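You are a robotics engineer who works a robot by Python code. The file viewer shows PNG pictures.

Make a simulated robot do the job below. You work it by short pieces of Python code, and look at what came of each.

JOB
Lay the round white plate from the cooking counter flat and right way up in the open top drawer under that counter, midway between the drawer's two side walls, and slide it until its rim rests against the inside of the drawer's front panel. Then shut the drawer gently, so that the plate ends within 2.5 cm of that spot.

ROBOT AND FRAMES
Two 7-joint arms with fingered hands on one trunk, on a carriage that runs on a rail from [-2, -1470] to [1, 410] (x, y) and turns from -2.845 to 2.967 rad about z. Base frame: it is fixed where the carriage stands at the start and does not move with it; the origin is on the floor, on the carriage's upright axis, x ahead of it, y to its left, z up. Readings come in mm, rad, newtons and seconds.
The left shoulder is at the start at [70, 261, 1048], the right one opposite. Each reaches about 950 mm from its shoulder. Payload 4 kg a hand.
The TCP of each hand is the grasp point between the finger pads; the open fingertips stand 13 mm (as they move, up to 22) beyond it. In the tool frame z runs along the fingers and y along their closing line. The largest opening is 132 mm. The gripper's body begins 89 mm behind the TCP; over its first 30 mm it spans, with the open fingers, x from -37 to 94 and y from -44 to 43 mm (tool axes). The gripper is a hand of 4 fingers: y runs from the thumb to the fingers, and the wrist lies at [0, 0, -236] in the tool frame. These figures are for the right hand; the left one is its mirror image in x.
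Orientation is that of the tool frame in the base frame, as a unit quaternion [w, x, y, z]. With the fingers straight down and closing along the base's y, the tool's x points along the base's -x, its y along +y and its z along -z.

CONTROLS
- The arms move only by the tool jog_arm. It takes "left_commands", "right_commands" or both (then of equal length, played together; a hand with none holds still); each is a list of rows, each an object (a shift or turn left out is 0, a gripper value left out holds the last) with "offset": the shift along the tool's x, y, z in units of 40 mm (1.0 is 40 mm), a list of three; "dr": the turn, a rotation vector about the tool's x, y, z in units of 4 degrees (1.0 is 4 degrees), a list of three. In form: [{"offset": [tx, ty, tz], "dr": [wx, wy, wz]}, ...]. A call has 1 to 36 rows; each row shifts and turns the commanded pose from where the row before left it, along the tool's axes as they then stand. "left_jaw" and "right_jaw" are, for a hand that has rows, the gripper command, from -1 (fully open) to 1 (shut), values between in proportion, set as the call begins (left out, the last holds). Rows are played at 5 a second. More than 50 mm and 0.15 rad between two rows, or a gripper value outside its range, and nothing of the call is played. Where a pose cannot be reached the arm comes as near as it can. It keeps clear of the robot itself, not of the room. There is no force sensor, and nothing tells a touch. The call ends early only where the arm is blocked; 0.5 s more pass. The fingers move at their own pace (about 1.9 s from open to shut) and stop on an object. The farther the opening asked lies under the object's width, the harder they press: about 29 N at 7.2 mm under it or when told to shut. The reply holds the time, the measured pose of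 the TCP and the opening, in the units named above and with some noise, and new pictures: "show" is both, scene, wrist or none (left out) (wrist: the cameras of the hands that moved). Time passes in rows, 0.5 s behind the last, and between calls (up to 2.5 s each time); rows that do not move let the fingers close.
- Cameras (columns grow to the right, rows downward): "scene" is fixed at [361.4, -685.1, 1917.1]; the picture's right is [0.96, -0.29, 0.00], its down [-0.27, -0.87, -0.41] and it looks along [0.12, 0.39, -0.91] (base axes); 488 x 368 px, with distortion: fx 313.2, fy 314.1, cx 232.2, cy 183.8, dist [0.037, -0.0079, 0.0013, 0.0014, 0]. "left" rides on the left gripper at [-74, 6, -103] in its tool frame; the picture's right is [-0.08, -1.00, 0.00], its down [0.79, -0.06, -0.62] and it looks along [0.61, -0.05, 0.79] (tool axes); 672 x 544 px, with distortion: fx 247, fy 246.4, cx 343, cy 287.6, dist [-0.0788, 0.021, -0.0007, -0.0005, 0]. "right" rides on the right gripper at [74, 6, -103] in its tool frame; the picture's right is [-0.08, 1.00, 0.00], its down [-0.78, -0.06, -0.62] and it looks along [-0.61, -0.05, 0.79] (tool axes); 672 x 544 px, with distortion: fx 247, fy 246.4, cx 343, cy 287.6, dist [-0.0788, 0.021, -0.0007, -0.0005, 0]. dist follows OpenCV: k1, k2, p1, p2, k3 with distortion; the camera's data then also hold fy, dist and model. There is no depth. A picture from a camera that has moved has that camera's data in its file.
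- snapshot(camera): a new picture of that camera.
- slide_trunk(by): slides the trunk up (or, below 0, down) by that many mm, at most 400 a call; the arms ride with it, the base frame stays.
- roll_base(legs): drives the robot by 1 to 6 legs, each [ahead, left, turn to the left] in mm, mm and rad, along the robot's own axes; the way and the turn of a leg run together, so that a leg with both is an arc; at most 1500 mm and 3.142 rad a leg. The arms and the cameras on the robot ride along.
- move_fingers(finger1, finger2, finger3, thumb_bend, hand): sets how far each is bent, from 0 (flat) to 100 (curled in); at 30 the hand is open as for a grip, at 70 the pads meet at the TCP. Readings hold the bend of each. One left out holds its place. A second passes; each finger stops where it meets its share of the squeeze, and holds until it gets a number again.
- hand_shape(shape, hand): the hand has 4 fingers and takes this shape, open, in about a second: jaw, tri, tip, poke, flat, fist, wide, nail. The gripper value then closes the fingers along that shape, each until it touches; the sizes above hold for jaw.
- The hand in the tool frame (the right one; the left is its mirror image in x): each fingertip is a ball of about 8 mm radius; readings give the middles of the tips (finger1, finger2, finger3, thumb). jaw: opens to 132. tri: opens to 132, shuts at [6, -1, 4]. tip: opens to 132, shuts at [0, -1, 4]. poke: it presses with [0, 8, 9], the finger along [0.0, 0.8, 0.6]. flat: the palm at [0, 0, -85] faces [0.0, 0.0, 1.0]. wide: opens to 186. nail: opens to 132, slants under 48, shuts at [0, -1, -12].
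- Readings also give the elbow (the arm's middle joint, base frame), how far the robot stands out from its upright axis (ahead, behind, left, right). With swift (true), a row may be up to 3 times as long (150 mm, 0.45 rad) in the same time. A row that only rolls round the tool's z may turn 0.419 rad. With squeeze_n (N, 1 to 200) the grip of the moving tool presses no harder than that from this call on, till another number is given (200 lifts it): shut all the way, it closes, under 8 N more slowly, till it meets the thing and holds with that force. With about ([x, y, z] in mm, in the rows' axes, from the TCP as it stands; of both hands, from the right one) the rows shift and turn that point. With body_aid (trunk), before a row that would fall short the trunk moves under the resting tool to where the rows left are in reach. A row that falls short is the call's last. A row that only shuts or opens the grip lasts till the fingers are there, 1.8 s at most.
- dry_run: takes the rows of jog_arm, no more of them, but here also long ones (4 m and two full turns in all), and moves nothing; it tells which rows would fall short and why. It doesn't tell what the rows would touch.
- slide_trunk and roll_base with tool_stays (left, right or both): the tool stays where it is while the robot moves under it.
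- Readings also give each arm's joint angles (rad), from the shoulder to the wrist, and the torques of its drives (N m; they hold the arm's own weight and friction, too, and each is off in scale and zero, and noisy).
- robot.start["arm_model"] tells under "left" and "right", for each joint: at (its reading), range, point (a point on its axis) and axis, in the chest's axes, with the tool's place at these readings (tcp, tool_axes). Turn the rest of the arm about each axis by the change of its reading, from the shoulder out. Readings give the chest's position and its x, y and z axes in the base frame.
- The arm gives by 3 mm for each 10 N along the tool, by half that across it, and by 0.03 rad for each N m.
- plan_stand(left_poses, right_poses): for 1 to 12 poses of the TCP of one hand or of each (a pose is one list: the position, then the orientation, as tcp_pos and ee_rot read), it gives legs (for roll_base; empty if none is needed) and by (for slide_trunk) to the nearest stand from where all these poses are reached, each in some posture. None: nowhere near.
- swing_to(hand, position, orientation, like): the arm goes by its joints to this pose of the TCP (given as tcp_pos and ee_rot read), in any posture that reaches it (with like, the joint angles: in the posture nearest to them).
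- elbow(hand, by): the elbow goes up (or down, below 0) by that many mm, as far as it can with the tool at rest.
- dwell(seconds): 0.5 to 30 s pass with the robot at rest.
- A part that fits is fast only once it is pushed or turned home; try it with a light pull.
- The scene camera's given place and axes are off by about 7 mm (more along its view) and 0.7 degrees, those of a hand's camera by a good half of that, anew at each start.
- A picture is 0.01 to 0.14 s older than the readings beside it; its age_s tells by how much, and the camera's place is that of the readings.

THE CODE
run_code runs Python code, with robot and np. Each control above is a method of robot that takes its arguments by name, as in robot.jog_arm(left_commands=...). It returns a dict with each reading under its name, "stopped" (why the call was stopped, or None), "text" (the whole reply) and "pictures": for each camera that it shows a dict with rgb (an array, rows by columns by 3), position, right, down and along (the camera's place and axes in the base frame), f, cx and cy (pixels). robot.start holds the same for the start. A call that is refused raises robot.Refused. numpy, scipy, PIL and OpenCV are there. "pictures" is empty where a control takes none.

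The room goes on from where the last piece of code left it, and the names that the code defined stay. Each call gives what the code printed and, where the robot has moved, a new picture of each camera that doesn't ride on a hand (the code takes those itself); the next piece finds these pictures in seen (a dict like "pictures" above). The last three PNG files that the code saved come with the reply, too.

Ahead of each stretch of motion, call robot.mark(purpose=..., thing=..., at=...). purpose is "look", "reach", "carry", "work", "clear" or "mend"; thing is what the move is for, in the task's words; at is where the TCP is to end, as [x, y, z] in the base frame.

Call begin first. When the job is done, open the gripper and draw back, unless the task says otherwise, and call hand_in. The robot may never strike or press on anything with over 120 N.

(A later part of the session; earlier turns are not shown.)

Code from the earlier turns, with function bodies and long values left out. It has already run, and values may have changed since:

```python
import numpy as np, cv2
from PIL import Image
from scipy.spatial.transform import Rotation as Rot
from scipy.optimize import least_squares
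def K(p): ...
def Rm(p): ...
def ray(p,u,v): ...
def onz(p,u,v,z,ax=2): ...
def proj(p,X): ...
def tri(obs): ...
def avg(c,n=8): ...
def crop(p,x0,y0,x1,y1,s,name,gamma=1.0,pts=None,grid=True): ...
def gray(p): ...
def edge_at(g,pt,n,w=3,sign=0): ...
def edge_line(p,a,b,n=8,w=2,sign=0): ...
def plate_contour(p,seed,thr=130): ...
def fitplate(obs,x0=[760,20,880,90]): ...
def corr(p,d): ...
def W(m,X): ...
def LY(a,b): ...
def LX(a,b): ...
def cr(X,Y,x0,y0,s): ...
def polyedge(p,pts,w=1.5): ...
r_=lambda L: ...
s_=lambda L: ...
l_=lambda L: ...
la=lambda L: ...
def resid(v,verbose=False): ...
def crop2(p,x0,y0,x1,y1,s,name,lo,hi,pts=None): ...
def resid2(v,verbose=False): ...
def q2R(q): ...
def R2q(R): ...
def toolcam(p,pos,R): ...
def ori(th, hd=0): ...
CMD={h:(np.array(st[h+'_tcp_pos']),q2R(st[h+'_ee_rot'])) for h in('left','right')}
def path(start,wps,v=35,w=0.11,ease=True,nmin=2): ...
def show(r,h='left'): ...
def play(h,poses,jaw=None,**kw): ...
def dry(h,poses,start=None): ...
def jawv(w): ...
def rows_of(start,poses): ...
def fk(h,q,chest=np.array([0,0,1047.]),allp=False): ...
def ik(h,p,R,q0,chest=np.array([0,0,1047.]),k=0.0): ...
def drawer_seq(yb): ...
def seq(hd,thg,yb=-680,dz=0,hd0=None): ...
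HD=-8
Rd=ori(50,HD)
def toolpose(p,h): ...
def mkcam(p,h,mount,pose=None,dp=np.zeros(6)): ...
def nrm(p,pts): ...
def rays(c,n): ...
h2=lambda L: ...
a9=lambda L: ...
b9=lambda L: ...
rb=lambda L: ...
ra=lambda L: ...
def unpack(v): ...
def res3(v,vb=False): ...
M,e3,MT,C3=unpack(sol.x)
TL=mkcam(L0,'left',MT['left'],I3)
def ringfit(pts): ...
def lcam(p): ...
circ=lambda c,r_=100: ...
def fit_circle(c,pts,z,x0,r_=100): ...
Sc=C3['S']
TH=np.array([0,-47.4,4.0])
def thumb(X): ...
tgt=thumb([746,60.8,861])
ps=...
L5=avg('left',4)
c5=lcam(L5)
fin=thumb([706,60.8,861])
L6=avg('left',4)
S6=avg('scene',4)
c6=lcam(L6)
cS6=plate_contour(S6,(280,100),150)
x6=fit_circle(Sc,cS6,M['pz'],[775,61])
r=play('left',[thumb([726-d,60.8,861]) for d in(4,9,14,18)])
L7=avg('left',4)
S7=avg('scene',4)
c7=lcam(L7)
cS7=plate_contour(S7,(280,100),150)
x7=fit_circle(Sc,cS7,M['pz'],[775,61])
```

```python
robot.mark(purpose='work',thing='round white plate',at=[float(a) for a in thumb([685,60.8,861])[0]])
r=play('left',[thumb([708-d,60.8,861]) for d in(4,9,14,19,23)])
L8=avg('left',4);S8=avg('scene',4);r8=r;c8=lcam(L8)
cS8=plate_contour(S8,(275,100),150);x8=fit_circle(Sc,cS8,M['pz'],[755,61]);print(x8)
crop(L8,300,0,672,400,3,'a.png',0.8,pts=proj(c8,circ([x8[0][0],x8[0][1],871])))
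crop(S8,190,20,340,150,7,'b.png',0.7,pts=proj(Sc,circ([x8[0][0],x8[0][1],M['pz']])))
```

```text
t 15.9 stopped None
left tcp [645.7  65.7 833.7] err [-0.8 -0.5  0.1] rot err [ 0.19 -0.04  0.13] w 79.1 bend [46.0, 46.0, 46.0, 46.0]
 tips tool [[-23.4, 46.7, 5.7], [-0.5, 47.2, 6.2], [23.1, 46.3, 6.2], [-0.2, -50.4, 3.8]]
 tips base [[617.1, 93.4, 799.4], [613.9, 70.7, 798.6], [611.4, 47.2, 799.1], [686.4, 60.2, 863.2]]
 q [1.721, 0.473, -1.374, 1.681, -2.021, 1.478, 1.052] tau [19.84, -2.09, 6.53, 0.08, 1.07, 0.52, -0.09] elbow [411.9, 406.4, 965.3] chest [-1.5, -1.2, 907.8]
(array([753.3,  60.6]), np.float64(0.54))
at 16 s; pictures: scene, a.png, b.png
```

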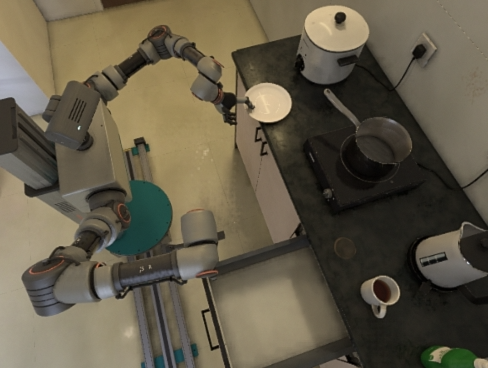

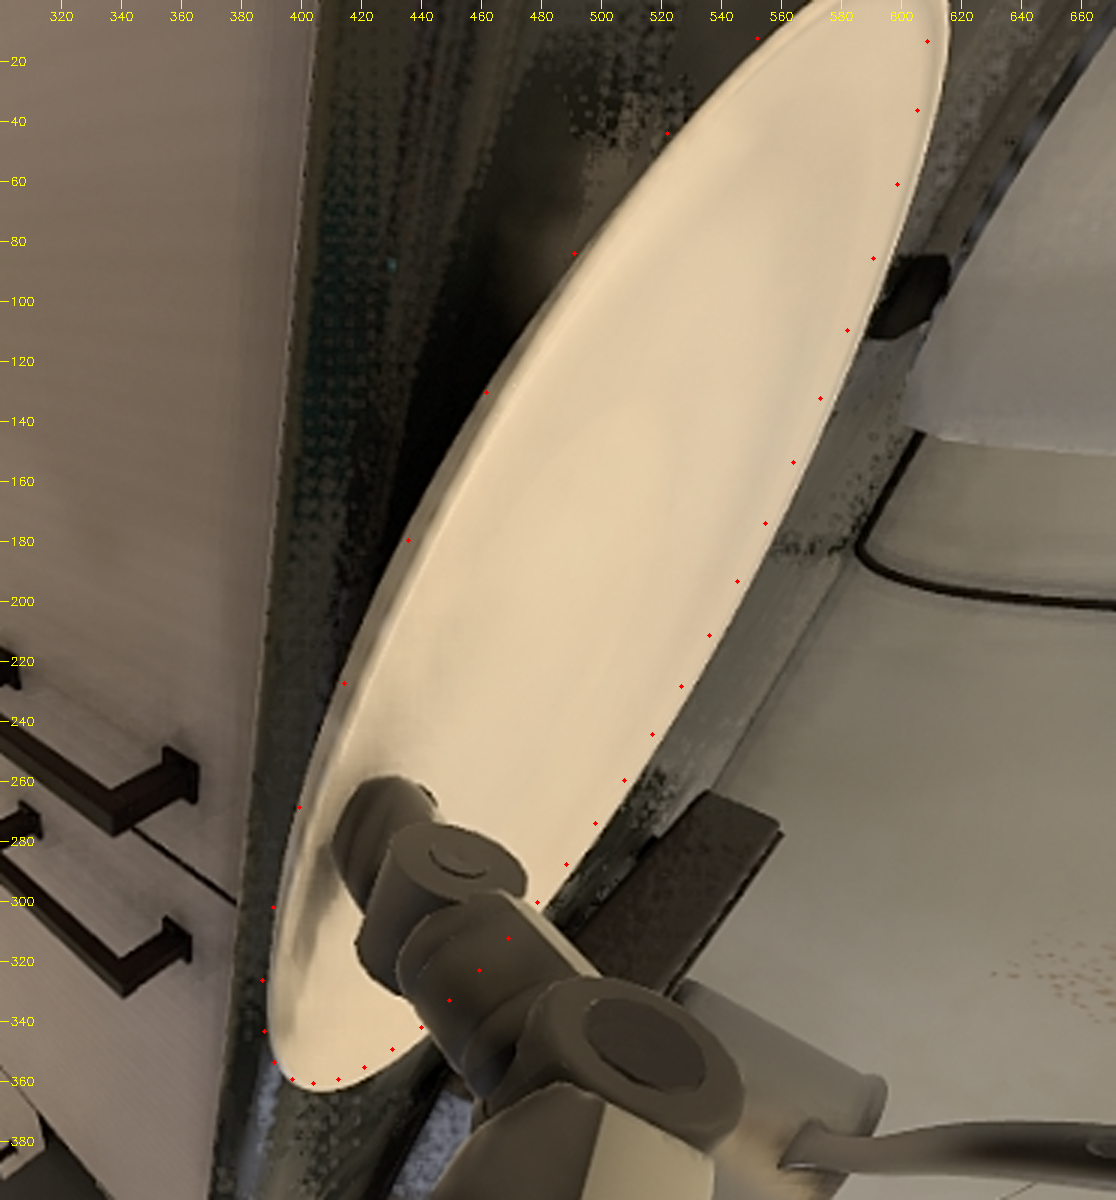

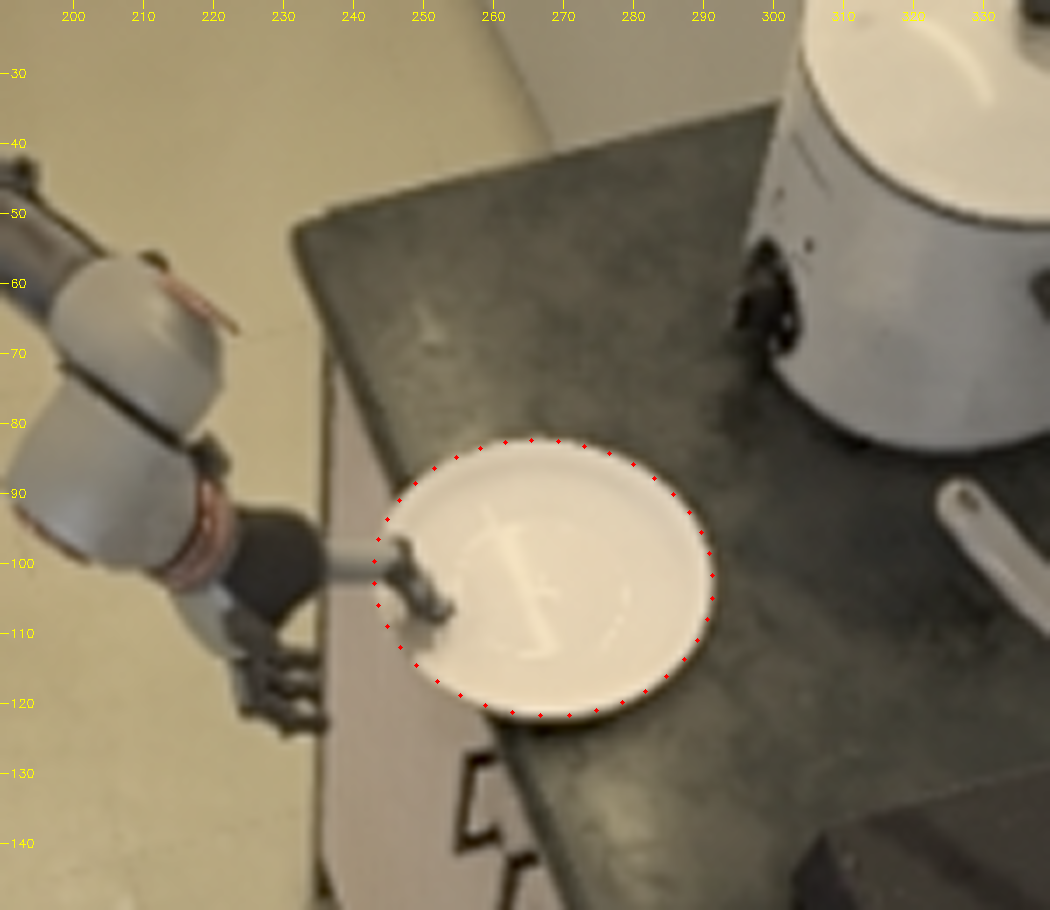

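```python
Rg=ori(10,HD);u=np.array([np.cos(np.radians(HD)),np.sin(np.radians(HD)),0])
mid=np.array([753,60.5,856.2])-71.7*u
G=mid-Rg@np.array([0,-1,4.5])
R1_=ori(46,HD)
ps=path(CMD['left'],[(np.array([687.5,61.5,873])-R1_@TH,R1_),(G,Rg)],v=14,w=0.085)
for p,R in ps: print(p.round(),(p+R@TH).round(),(p+R@np.array([-23,47,6])).round())
dry('left',ps)
robot.mark(purpose='reach',thing='round white plate',at=[float(a) for a in G])
r=play('left',ps)
L9=avg('left',4);S9=avg('scene',4);r9=r;c9=lcam(L9)
cS9=plate_contour(S9,(275,100),150);x9=fit_circle(Sc,cS9,M['pz'],[755,61]);print(x9)
crop(L9,0,0,672,544,2,'a.png',0.7,pts=proj(c9,np.r_[circ([x9[0][0],x9[0][1],870]),[[696.6,y,850] for y in range(-200,200,20)]]))
```

```text
[648.  66. 838.] [686.  61. 866.] [621.  93. 802.]
[652.  67. 844.] [688.  62. 874.] [626.  94. 806.]
[656.  67. 847.] [689.  62. 880.] [633.  94. 807.]
[660.  68. 849.] [691.  63. 885.] [640.  94. 808.]
[663.  68. 851.] [692.  64. 889.] [647.  94. 808.]
[667.  69. 853.] [692.  65. 893.] [654.  94. 809.]
[670.  69. 854.] [692.  66. 896.] [660.  94. 809.]
[673.  70. 855.] [692.  67. 899.] [666.  94. 809.]
[675.  70. 856.] [691.  68. 901.] [672.  94. 809.]
[677.  71. 856.] [690.  69. 902.] [677.  94. 809.]
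[677.  71. 856.] [689.  69. 902.] [678.  94. 809.]
every row is in reach
left fingertips at the last pose, as now bent (base frame): [[678.0, 94.0, 809.0], [675.0, 71.0, 809.0], [672.0, 48.0, 809.0], [689.0, 69.0, 905.0]]
t 18.5 stopped None
left tcp [677.3  71.4 856.5] err [-0.1  0.3  0.5] rot err [ 0.17  0.05 -0.02] w 79.2 bend [46.0, 46.0, 46.0, 46.0]
 tips tool [[-23.4, 46.7, 5.7], [-0.5, 47.2, 6.2], [23.1, 46.3, 6.2], [0.7, -49.5, 3.0]]
 tips base [[678.0, 95.1, 809.6], [675.3, 72.3, 808.9], [672.1, 48.9, 809.8], [688.7, 69.0, 904.7]]
 q [1.648, 0.565, -1.503, 2.046, -2.84, 1.363, 1.461] tau [20.05, -1.28, 8.72, -0.77, -0.87, 0.21, -0.07] elbow [405.1, 436.7, 936.0] chest [-1.3, -1.3, 908.1]
(array([751.9,  60.5]), np.float64(0.49))
at 19 s; pictures: scene, a.png
```

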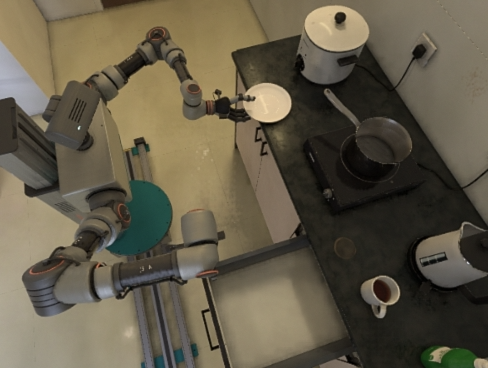

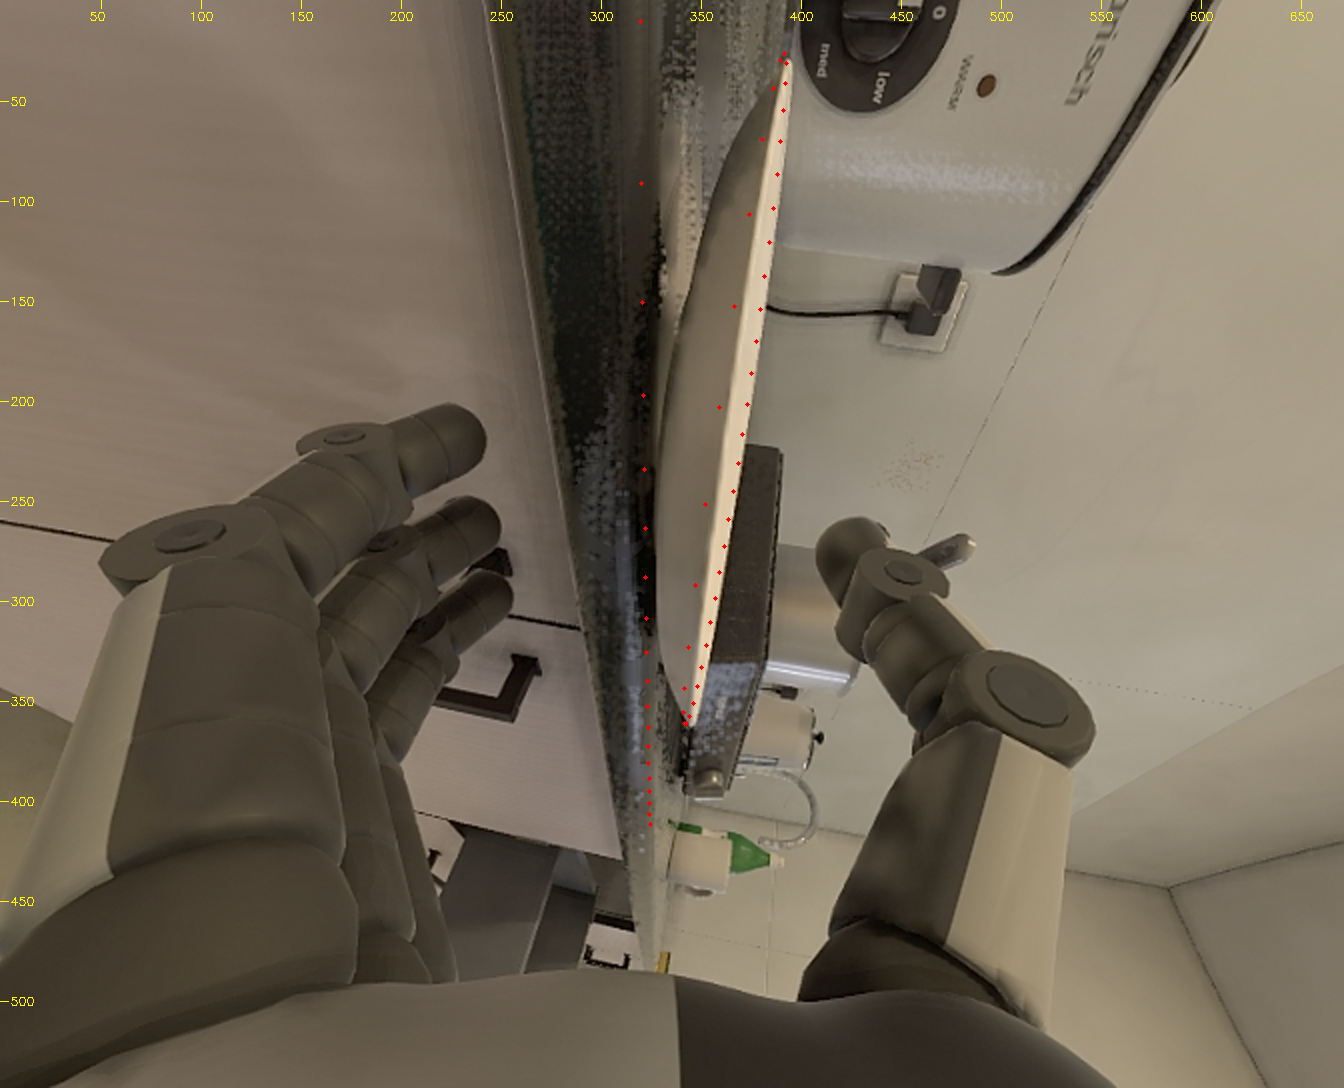

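```python
c9b=mkcam(L9,'left',MT['left'],pose=(CMD['left'][0]+[0,0,0.5],Rot.from_rotvec(np.radians([0.2,0.03,0])).as_matrix()@Rg))
print(c9['position'],c9b['position'])
ang=np.linspace(0,2*np.pi,90)
pts=np.r_[circ([752,60.5,871.5],100),circ([752,60.5,851],62)]
crop(L9,300,20,420,390,4,'a.png',0.7,pts=proj(c9b,pts))
im=Image.open('a.png').rotate(90,expand=True);im.save('a.png')
# silhouette of the underside -> tangent lines in (r,z)
sil=[(387,45),(372,65),(360,90),(350,118),(343,145),(336,178),(331,210),(328.5,250),(328,290),(331,330),(337,348)]
for u_,v_ in sil:
    d=ray(c9b,u_,v_);t=np.linspace(30,300,2000);X=c9b['position']+np.outer(t,d);rr=np.hypot(X[:,0]-752,X[:,1]-60.5);i=rr.argmin();print((u_,v_),rr[i].round(1),X[i,2].round(1))
```

```text
[591.84482841 151.54651031 876.2872297 ] [591.79499528 152.24748846 875.6072269 ]
(387, 45) 94.4 868.2
(372, 65) 86.5 861.7
(360, 90) 75.6 856.1
(350, 118) 61.6 850.9
(343, 145) 46.3 847.2
(336, 178) 25.5 843.7
(331, 210) 3.5 842.2
(328.5, 250) 25.6 844.3
(328, 290) 54.7 849.4
(331, 330) 81.7 857.7
(337, 348) 92.4 864.1
at 19 s; pictures: a.png
```

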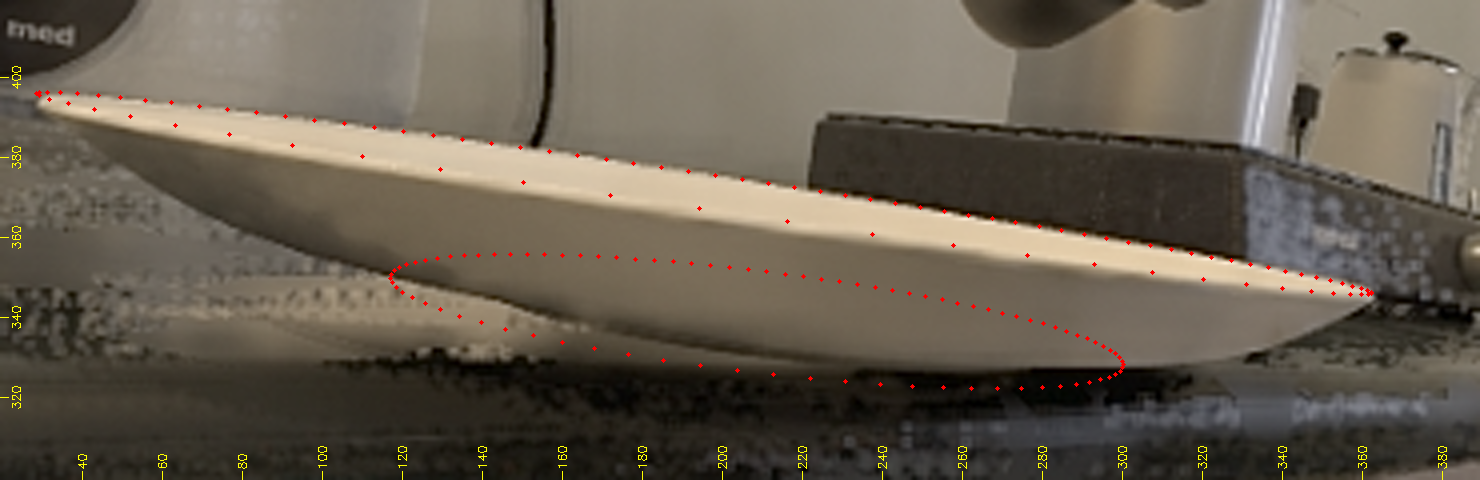

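```python
G2=G+np.array([-1.5,0,1.2])
r=play('left',[(G2,Rg)]*6,jaw=1.0)
L10=avg('left',4);S10=avg('scene',4);r10=r;c10=lcam(L10)
crop(L10,0,0,672,544,2,'a.png',0.7,pts=proj(TL,r['left_fingertips']))
crop(S10,190,20,340,150,7,'b.png',0.7,pts=proj(Sc,circ([752,60.5,M['pz']])))
```

```text
t 20.2 stopped None
left tcp [675.9  70.1 858.2] err [-0. -1.  1.] rot err [ 0.17  0.05 -0.02] w 39.8 bend [59.0, 59.0, 59.0, 56.0]
 tips tool [[-23.4, 25.6, 6.5], [0.1, 25.9, 6.1], [23.0, 25.8, 5.6], [0.4, -33.2, 3.3]]
 tips base [[681.1, 93.1, 831.9], [677.4, 69.9, 831.6], [673.7, 47.3, 831.8], [684.8, 68.4, 890.3]]
 q [1.649, 0.564, -1.501, 2.049, -2.836, 1.368, 1.459] tau [20.47, -1.57, 8.9, -0.25, -0.92, 0.24, -0.05] elbow [399.8, 432.4, 936.6] chest [-1.4, -1.2, 908.1]
at 21 s; pictures: scene, a.png, b.png
```

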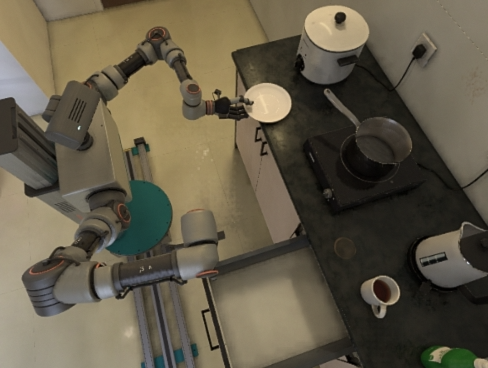

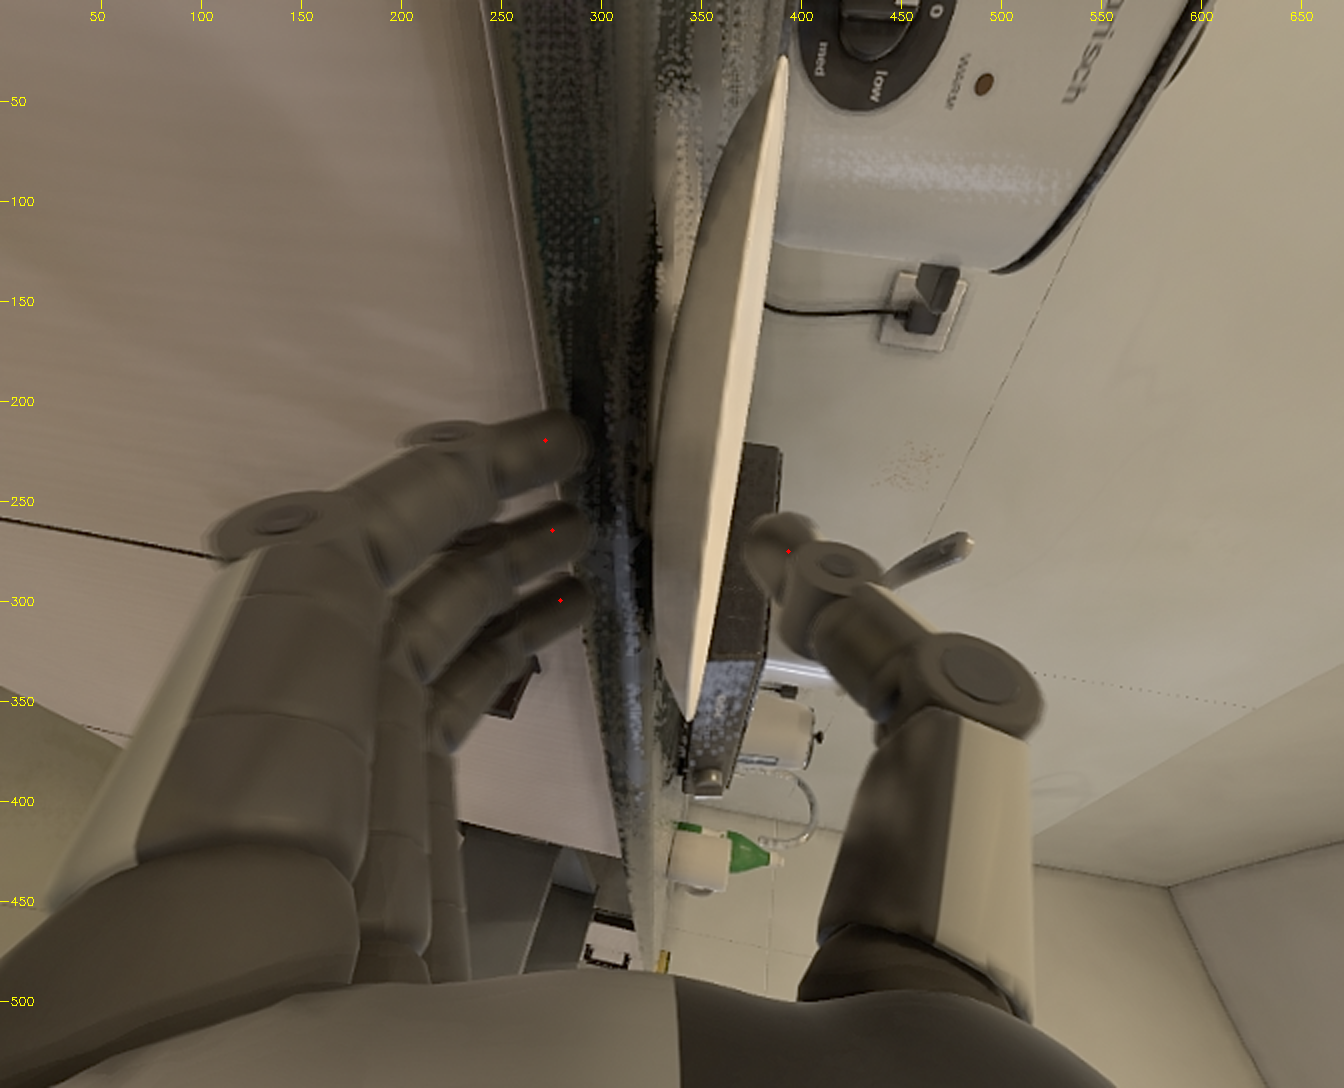

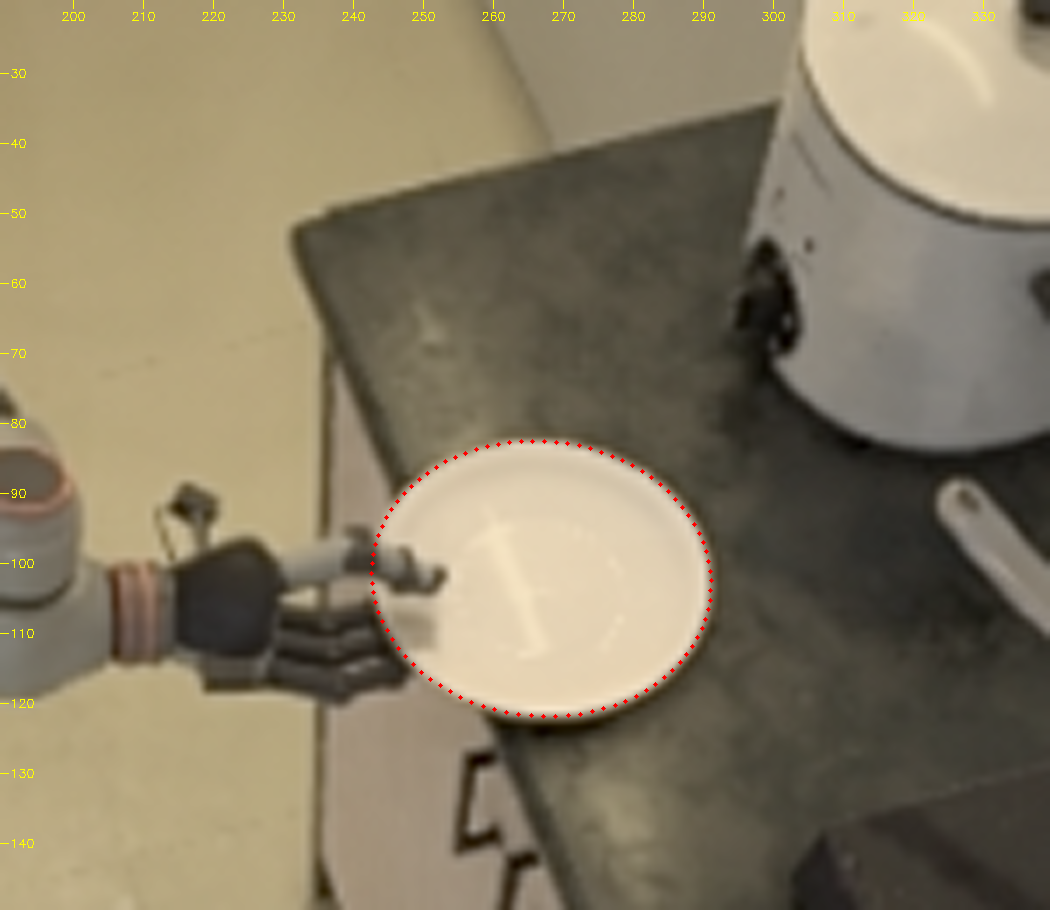

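```python
r=robot.snapshot(camera='left');print(r['text'][:900])
L11=avg('left',4);S11=avg('scene',4)
crop(L11,0,0,672,544,2,'a.png',0.7)
crop(S11,190,20,340,150,7,'b.png',0.7,pts=proj(Sc,circ([752,60.5,M['pz']])))
```

```text
taken
at 21 s; pictures: a.png, b.png
```

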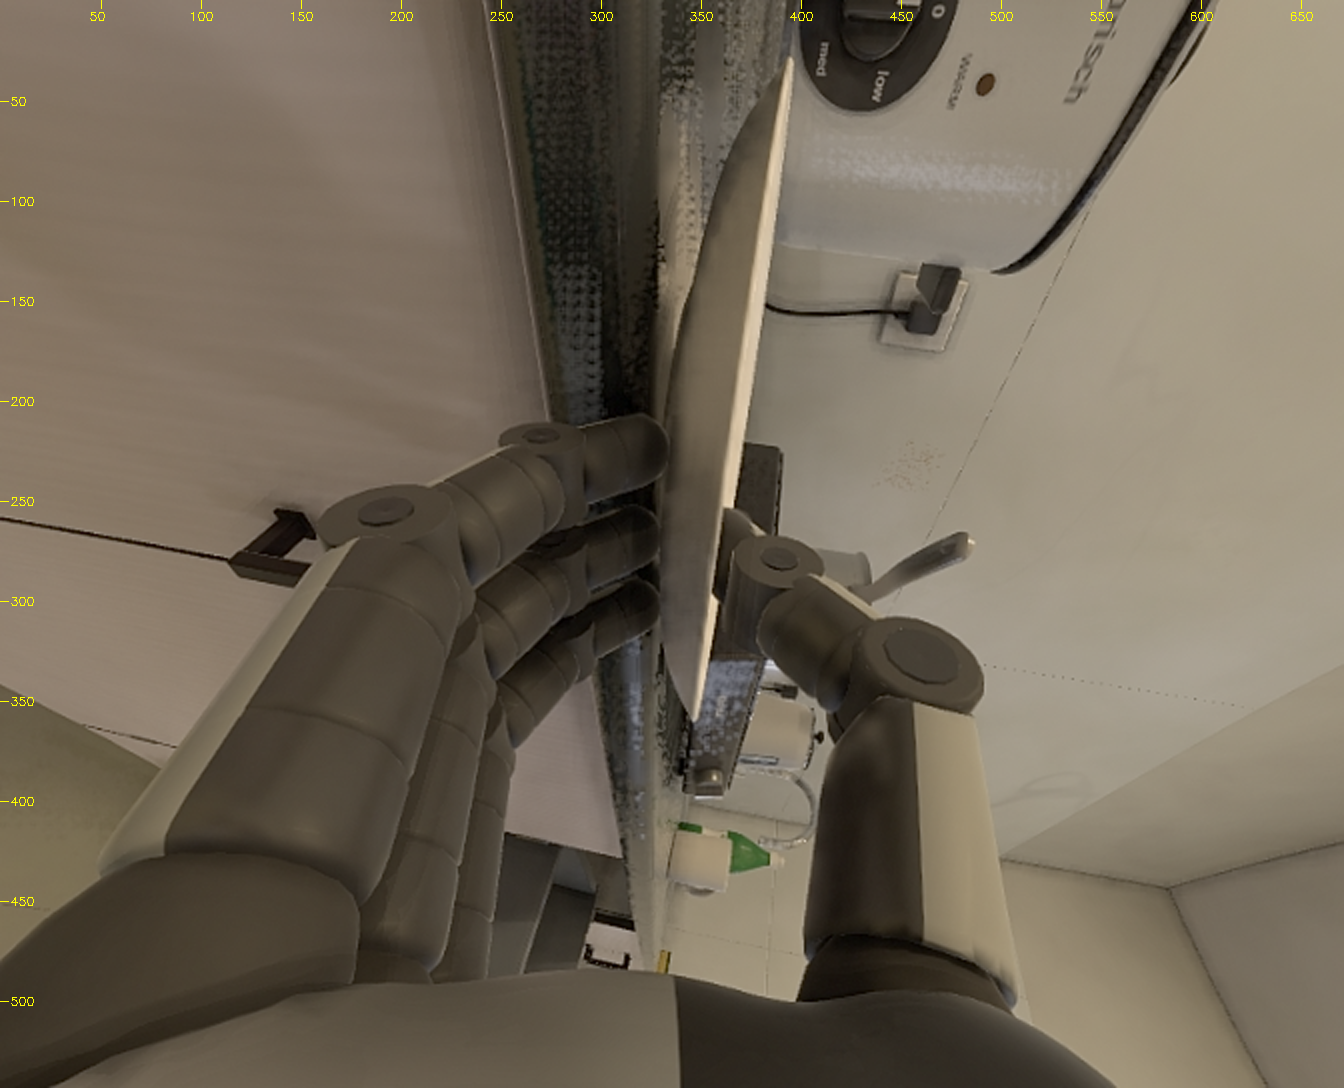

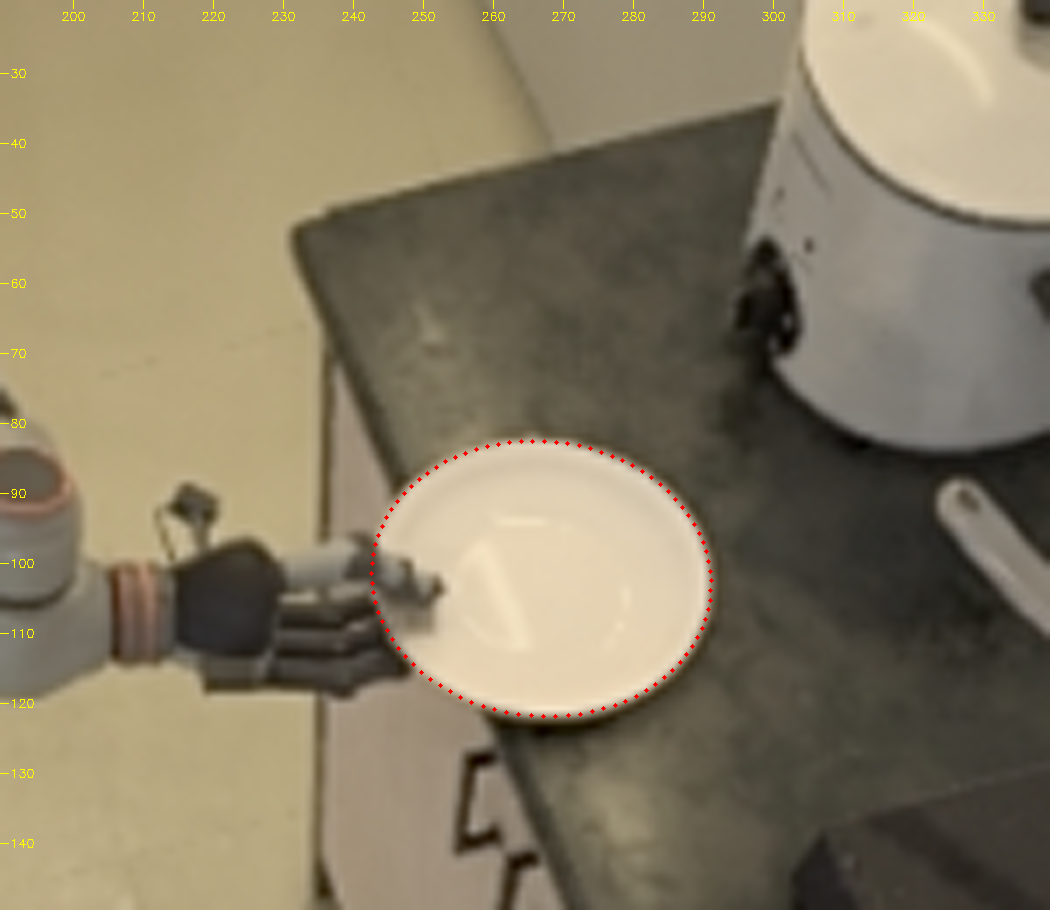

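```python
up=G2+[0,0,50]
ps=path(CMD['left'],[(up,Rg)],v=12)
dry('left',ps)
robot.mark(purpose='carry',thing='round white plate',at=[float(a) for a in up])
r=play('left',ps)
L12=avg('left',4);S12=avg('scene',4);r12=r
crop(L12,0,0,672,544,2,'a.png',0.7)
crop(S12,190,20,340,150,7,'b.png',0.7,pts=proj(Sc,circ([752,60.5,M['pz']+50])))
```

```text
every row is in reach
left fingertips at the last pose, as now bent (base frame): [[683.0, 93.0, 901.0], [680.0, 70.0, 900.0], [677.0, 47.0, 901.0], [682.0, 70.0, 923.0]]
t 23.2 stopped None
left tcp [675.3  71.2 907.6] err [-0.6  0.1  0.4] rot err [-0.13 -0.1   0.07] w 0.0 bend [72.0, 71.0, 71.0, 69.0]
 tips tool [[-23.2, 4.2, 5.7], [-0.3, 4.8, 3.6], [22.8, 4.2, 4.7], [0.1, -11.0, 3.2]]
 tips base [[683.3, 93.5, 902.4], [678.0, 71.1, 902.3], [676.0, 48.1, 902.7], [680.3, 70.4, 917.9]]
 q [1.712, 0.571, -1.433, 2.026, -2.731, 1.367, 1.393] tau [22.96, -1.37, 10.38, -1.33, -1.84, -0.16, -0.13] elbow [395.5, 437.8, 959.8] chest [-1.1, -1.2, 908.1]
at 23 s; pictures: scene, a.png, b.png
```

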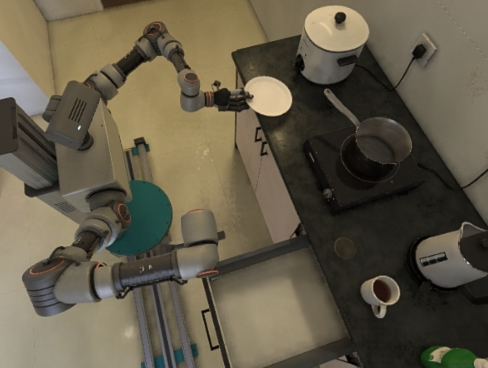

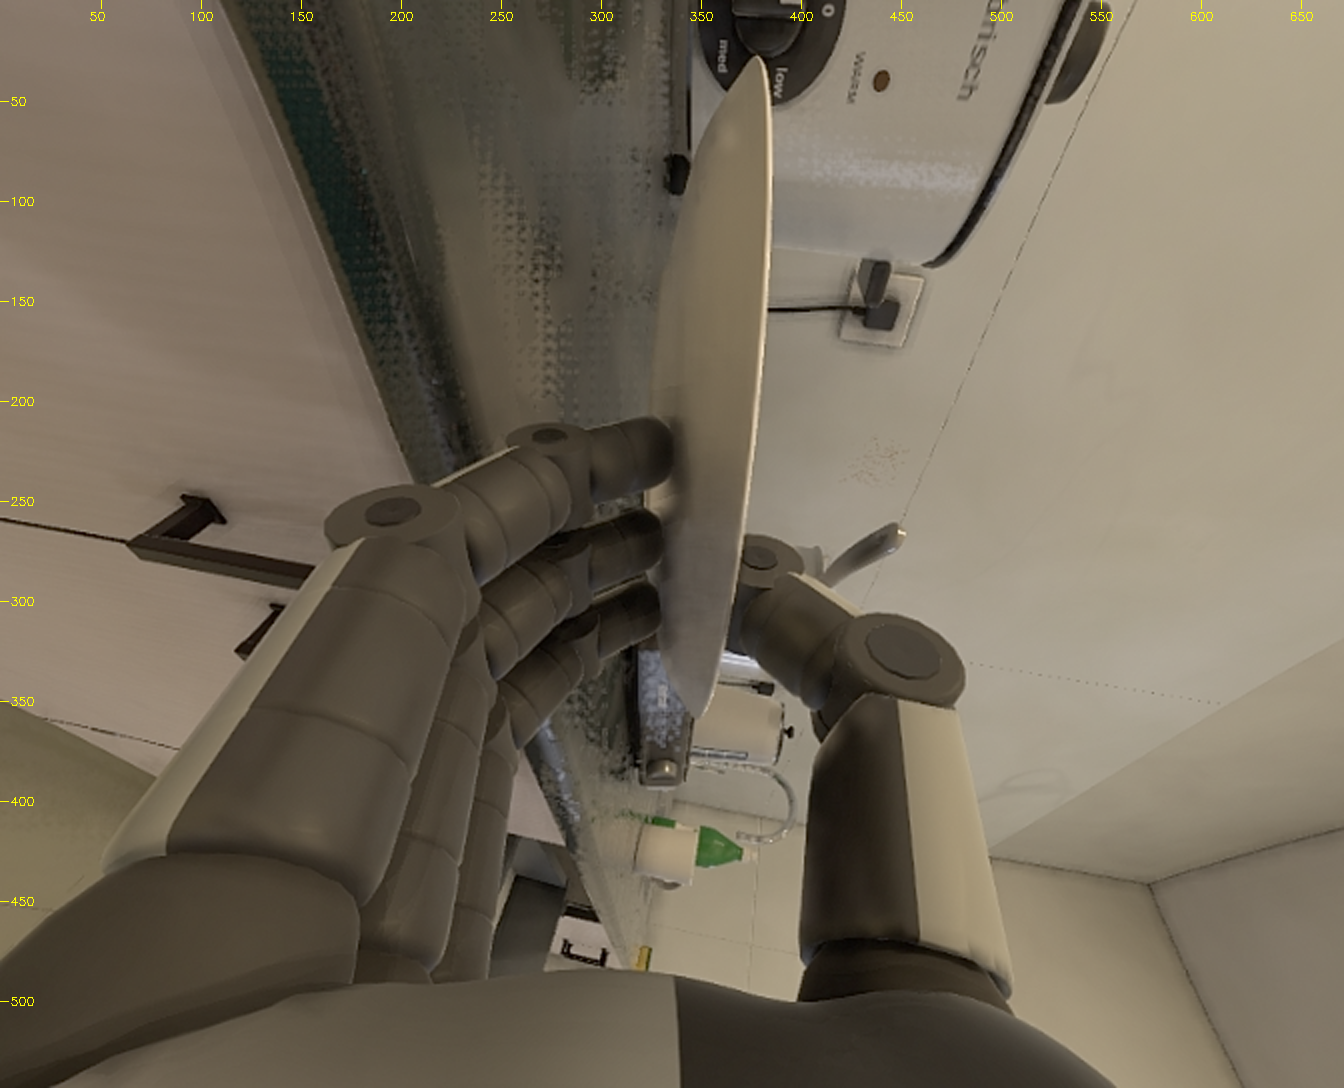

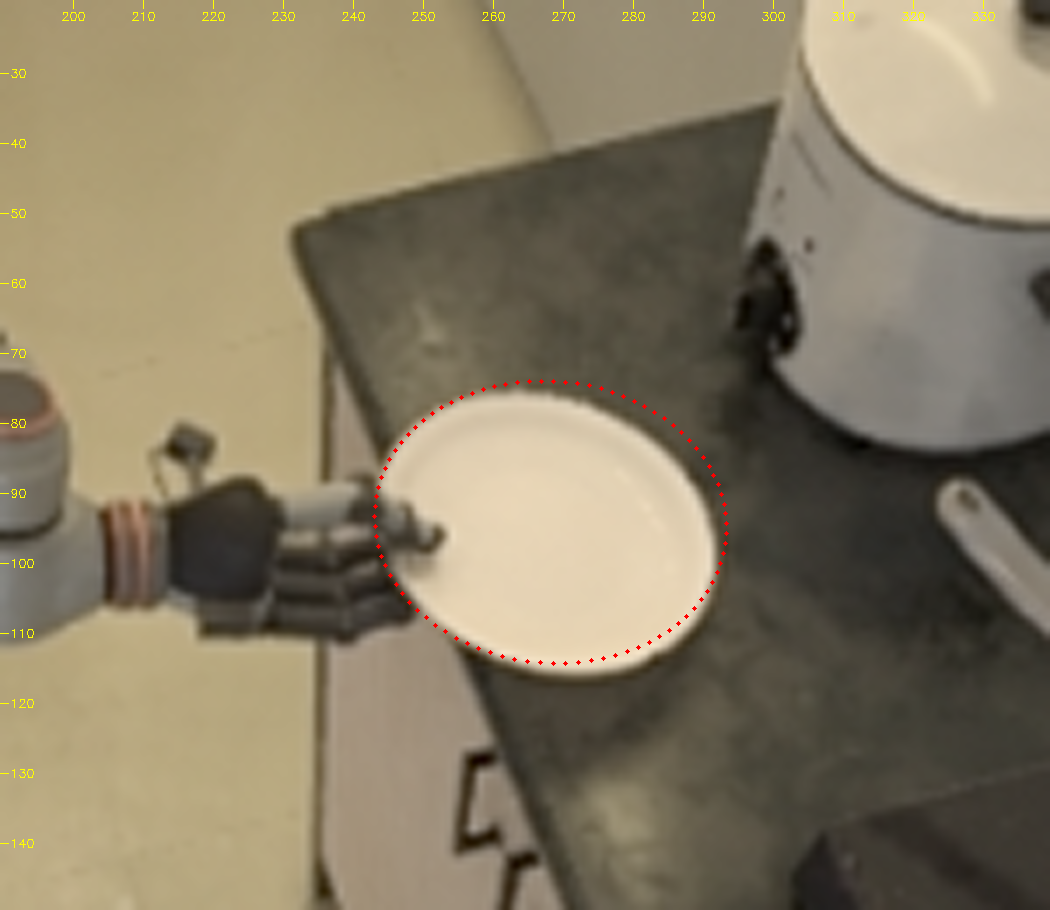

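```python
def plate_pts(c,n,r_=100,N=120):
    n=np.array(n,float)/np.linalg.norm(n);a=np.cross(n,[0.3,1,0.1]);a/=np.linalg.norm(a);b=np.cross(n,a);t=np.linspace(0,2*np.pi,N,endpoint=False)
    return np.array(c)+r_*(np.outer(np.cos(t),a)+np.outer(np.sin(t),b))
from scipy.spatial import cKDTree
def fitpose(obs,c0,n0,prior=None):
    n0=np.array(n0,float)
    def get(x): return x[:3],Rot.from_rotvec([x[3],x[4],0]).apply(n0)
    def f(x):
        c,n=get(x);P_=plate_pts(c,n,N=720);r=[]
        for cam,pts,sg in obs:
            ok=((P_-cam['position'])@cam['along'])>15
            uv=proj(cam,P_);T=cKDTree(np.where(ok[:,None],uv,1e5));d,i=T.query(pts);tg=uv[(i+1)%720]-uv[i-1];tg/=np.linalg.norm(tg,axis=1)[:,None]
            e=pts-uv[i];r+=list((e[:,0]*tg[:,1]-e[:,1]*tg[:,0])/sg)
        if prior: r+=list(prior(c,n))
        return np.array(r)
    s=least_squares(f,np.r_[c0,0,0],x_scale=[3,3,3,.03,.03],loss='cauchy',diff_step=None);c,n=get(s.x);return c,n,np.median(np.abs(s.fun))
cS12=plate_contour(S12,(275,95),150)
c12=lcam(L12)
eL=polyedge(L12,[(383.5,50),(385.5,80),(385,120),(383.5,160),(380,200),(375,240),(369,280),(363,318),(357,345)],2.5)
c,n,e=fitpose([(Sc,cS12,0.4),(c12,eL,0.7)],[753,60,905],[0.19,0,0.98]);print(c,n,e)
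p_,R_=toolpose(L12,'left');PC=R_.T@(c-p_);PN=R_.T@n;print('tool',PC,PN,'tilt',np.degrees(np.arccos(n[2])))
crop(L12,280,0,450,400,3,'a.png',0.7,pts=proj(c12,plate_pts(c,n)))
crop(S12,190,20,340,150,7,'b.png',0.7,pts=proj(Sc,plate_pts(c,n)))
print([(nm,onz(TL,u_/2-.25,v_/2-.25,x,0).round(1).tolist()) for nm,(u_,v_),x in [('t1',(902,652),-10.5),('t2',(758,558),-9.5),('f1',(392,511),-33.5),('f2',(550,436),-32.5)]])
```

```text
[751.79449122  60.53431962 910.24034832] [ 0.17016306 -0.03612708  0.98297475] 0.2056610149787223
tool [  0.26669709 -15.98582834  76.42832173] [ 0.01351481 -0.99815487  0.00205245] tilt 10.58771966421869
[('t1', [-10.5, -43.3, -41.1]), ('t2', [-9.5, -21.8, -14.6]), ('f1', [-33.5, 34.1, -42.4]), ('f2', [-32.5, 19.6, -12.6])]
at 23 s; pictures: a.png, b.png
```

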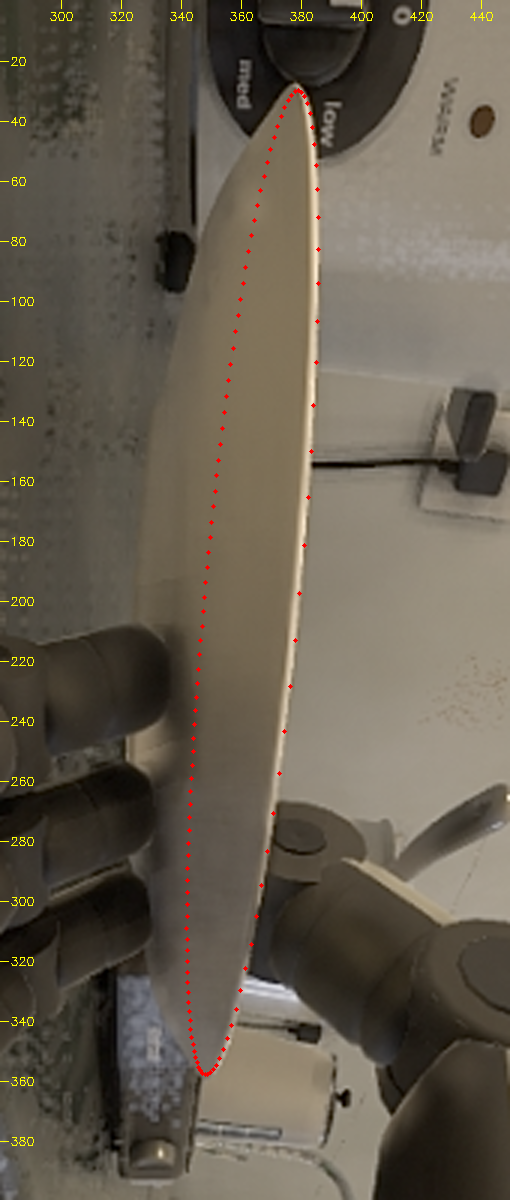

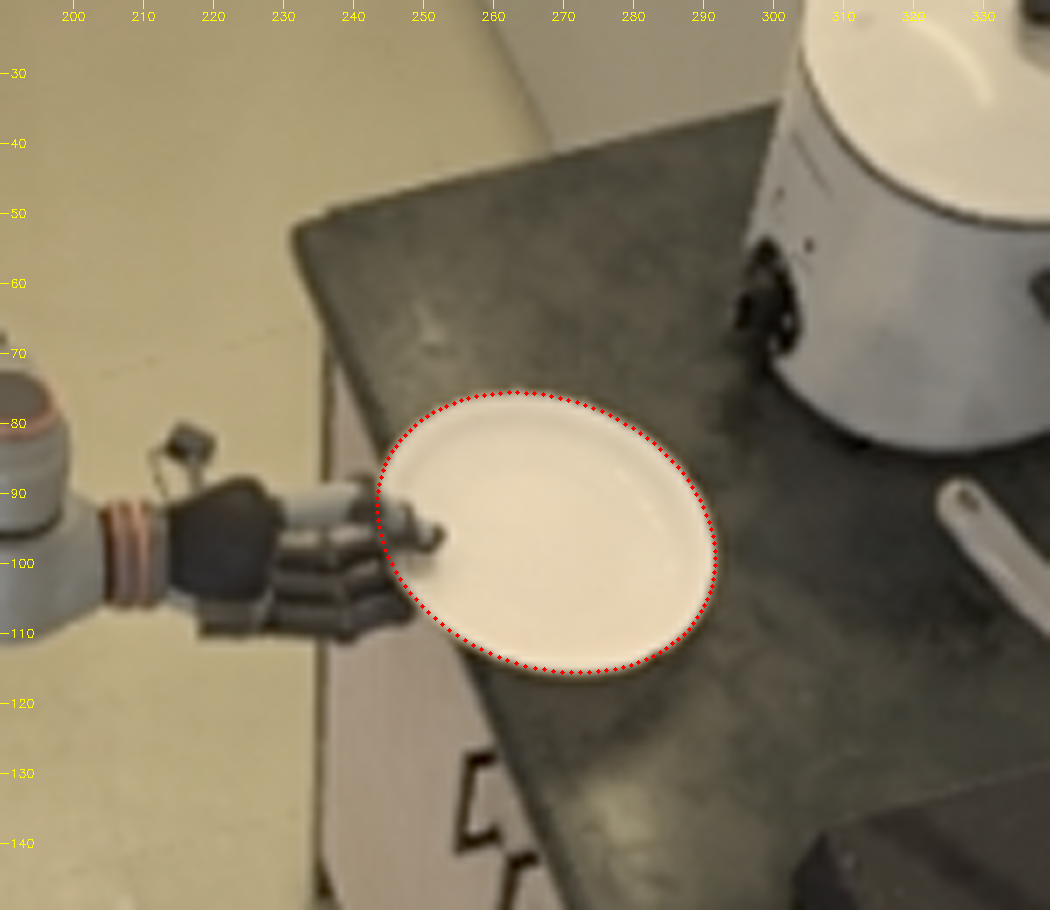

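```python
ZF=635.0;YM=-683.3;XL=470.
# plate underside / top profile (r, height over foot)
UND=np.array([[0,0],[52,0],[62,2.3],[75,6.2],[86,11.3],[94,16.5],[100,18.5],[100,20.5]])
def dens(P_,n=12): return np.vstack([np.linspace(P_[i],P_[i+1],n,endpoint=False) for i in range(len(P_)-1)]+[P_[-1:]])
U=dens(UND);U=np.r_[U[::-1]*[-1,1],U]   # s<0: far side, s>0: held side
sarc=np.r_[0,np.cumsum(np.linalg.norm(np.diff(U,axis=0),axis=1))]
def plate_state(b,yc=YM):
    # plate rolled on its far underside by b deg; gives function plate(s,h)->(y,z)
    c,s=np.cos(np.radians(b)),np.sin(np.radians(b));Rr=np.array([[c,-s],[s,c]]);Q=U@Rr.T
    i=np.argmin(Q[:,1]+1e-6*U[:,0]);i0=np.argmin(np.abs(U[:,0]+52))
    yk=yc-52-(sarc[i0]-sarc[i])
    return lambda P_:(np.array(P_,float)@Rr.T)-Q[i]+[yk,ZF]
PIN=np.array([PC[2]-4.3,20+(PC[1]+3.3)]);print('pinch in plate',PIN)
def tcp_for(b,th,yc=YM):
    y,z=plate_state(b,yc)(PIN);R=ori(th,-90);return np.array([XL,y,z])-R@np.array([0,-3.3,4.3]),R
HAND=[(4.2,5,8),(19.6,-12.6,10),(27,-27,9.5),(34,-42.4,11.5),(33,-67,11),(32,-92,12),(33,-100,10),(33,-115,10),(33,-128,10),(0,-160,40),(0,-181,45),(0,-205,56),(0,-236,58)]
WALL=dens(np.array([[-511,ZF],[-494,728],[-475,728]]),30)
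def clear(p,R):
    X=np.array([p+R@[0,y,z] for y,z,_ in HAND]);rr=np.array([h[2] for h in HAND])
    return (np.linalg.norm(X[:,None,1:]-WALL[None],axis=2).min(1)-rr).min().round(1),(X[:,2]-rr-ZF).min().round(1)
for b,th in[(30,30),(33,33),(36,36),(39,39),(30,40),(25,44),(20,48),(15,53),(10,58),(6,62),(6,66)]:
    p,R=tcp_for(b,th);print(b,th,p.round(1),clear(p,R))
def later(yb):
    s=np.array([0,-yb,0]);L=[((470,-560,910),ori(12,-90))]+[tcp_for(b,th) for b,th in[(36,36),(20,48),(6,64)]]
    L+=[((470,-580,648),ori(74,-90)),((520,-620,700),ori(85,-90)),((585,-683,656),ori(90,-76)),((525,-683,656),ori(90,-76)),((500,-683,860),ori(90,-60)),((262,-683,860),ori(85,-30)),((258,-683,740),ori(80,-20)),((670,-683,740),ori(45,-10)),((560,-683,800),ori(45,-10))]
    return [(np.array(a,float)+s,b) for a,b in L]
for yb in(-600,-650,-700,-750):
    r=robot.dry_run(left_commands=rows_of(CMD['left'],[((580,85,915),ori(11,-45))]+later(yb)));print(yb,r['text'].split('\n')[0][:250])
```

```text
pinch in plate [72.12832173  7.31417166]
30 30 [ 470.  -627.1  710.7] (np.float64(9.0), np.float64(55.0))
33 33 [ 470.  -631.3  718.9] (np.float64(24.5), np.float64(64.4))
36 36 [ 470.  -635.9  727. ] (np.float64(39.6), np.float64(73.5))
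39 39 [ 470.  -640.9  734.8] (np.float64(54.9), np.float64(82.5))
30 40 [ 470.  -627.   711.6] (np.float64(30.0), np.float64(59.7))
25 44 [ 470.  -620.9  698.8] (np.float64(24.3), np.float64(48.5))
20 48 [ 470.  -615.9  687.4] (np.float64(20.6), np.float64(37.8))
15 53 [ 470.  -612.1  676. ] (np.float64(20.1), np.float64(26.5))
10 58 [ 470.  -609.3  665.7] (np.float64(21.7), np.float64(16.2))
6 62 [ 470.  -607.7  657.5] (np.float64(24.3), np.float64(8.1))
6 66 [ 470.  -607.9  657.8] (np.float64(32.7), np.float64(8.6))
-600 every row is in reach
-650 every row is in reach
-700 every row is in reach
-750 every row is in reach
at 23 s; pictures: scene
```

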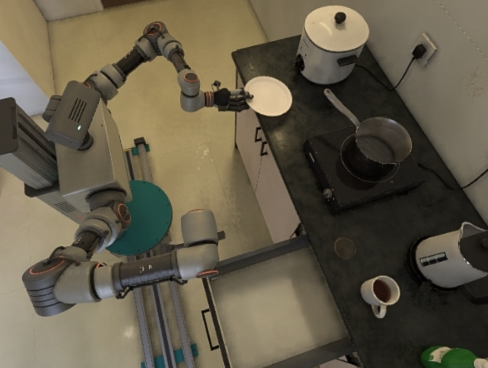

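```python
YB=-670
robot.mark(purpose='carry',thing='round white plate',at=[470,-570,912])
ps=path(CMD['left'],[((575,88,915),ori(11,-48)),((470,100,912),ori(12,-90))],v=25,w=0.085)
print(len(ps));dry('left',ps)
r=play('left',ps)
L13=avg('left',4);S13=avg('scene',4);r13=r
p_,R_=toolpose(L13,'left')
crop(L13,0,0,672,544,2,'a.png',0.7,pts=proj(TL,plate_pts(PC,PN)))
crop(S13,100,20,300,180,6,'b.png',0.7,pts=proj(Sc,plate_pts(p_+R_@PC,R_@PN)))
```

```text
19
every row is in reach
left fingertips at the last pose, as now bent (base frame): [[492.0, 96.0, 908.0], [469.0, 97.0, 907.0], [446.0, 96.0, 908.0], [469.0, 94.0, 923.0]]
t 27.4 stopped None
left tcp [468.5  98.6 912.9] err [-1.5 -1.4  0.9] rot err [ 0.18 -0.16 -0.02] w 0.0 bend [72.0, 71.0, 72.0, 69.0]
 tips tool [[-23.2, 4.2, 5.7], [0.1, 5.0, 5.1], [22.8, 4.2, 4.7], [0.1, -11.0, 3.2]]
 tips base [[491.7, 93.9, 907.7], [468.4, 94.7, 906.9], [445.7, 94.9, 907.7], [468.4, 93.2, 923.0]]
 q [1.274, 1.082, -1.204, 1.997, -0.564, 0.773, -1.119] tau [18.06, 1.31, 9.85, 0.58, 1.67, -0.66, -0.06] elbow [265.8, 575.0, 859.2] chest [1.0, -0.0, 907.6]
at 27 s; pictures: scene, a.png, b.png
```

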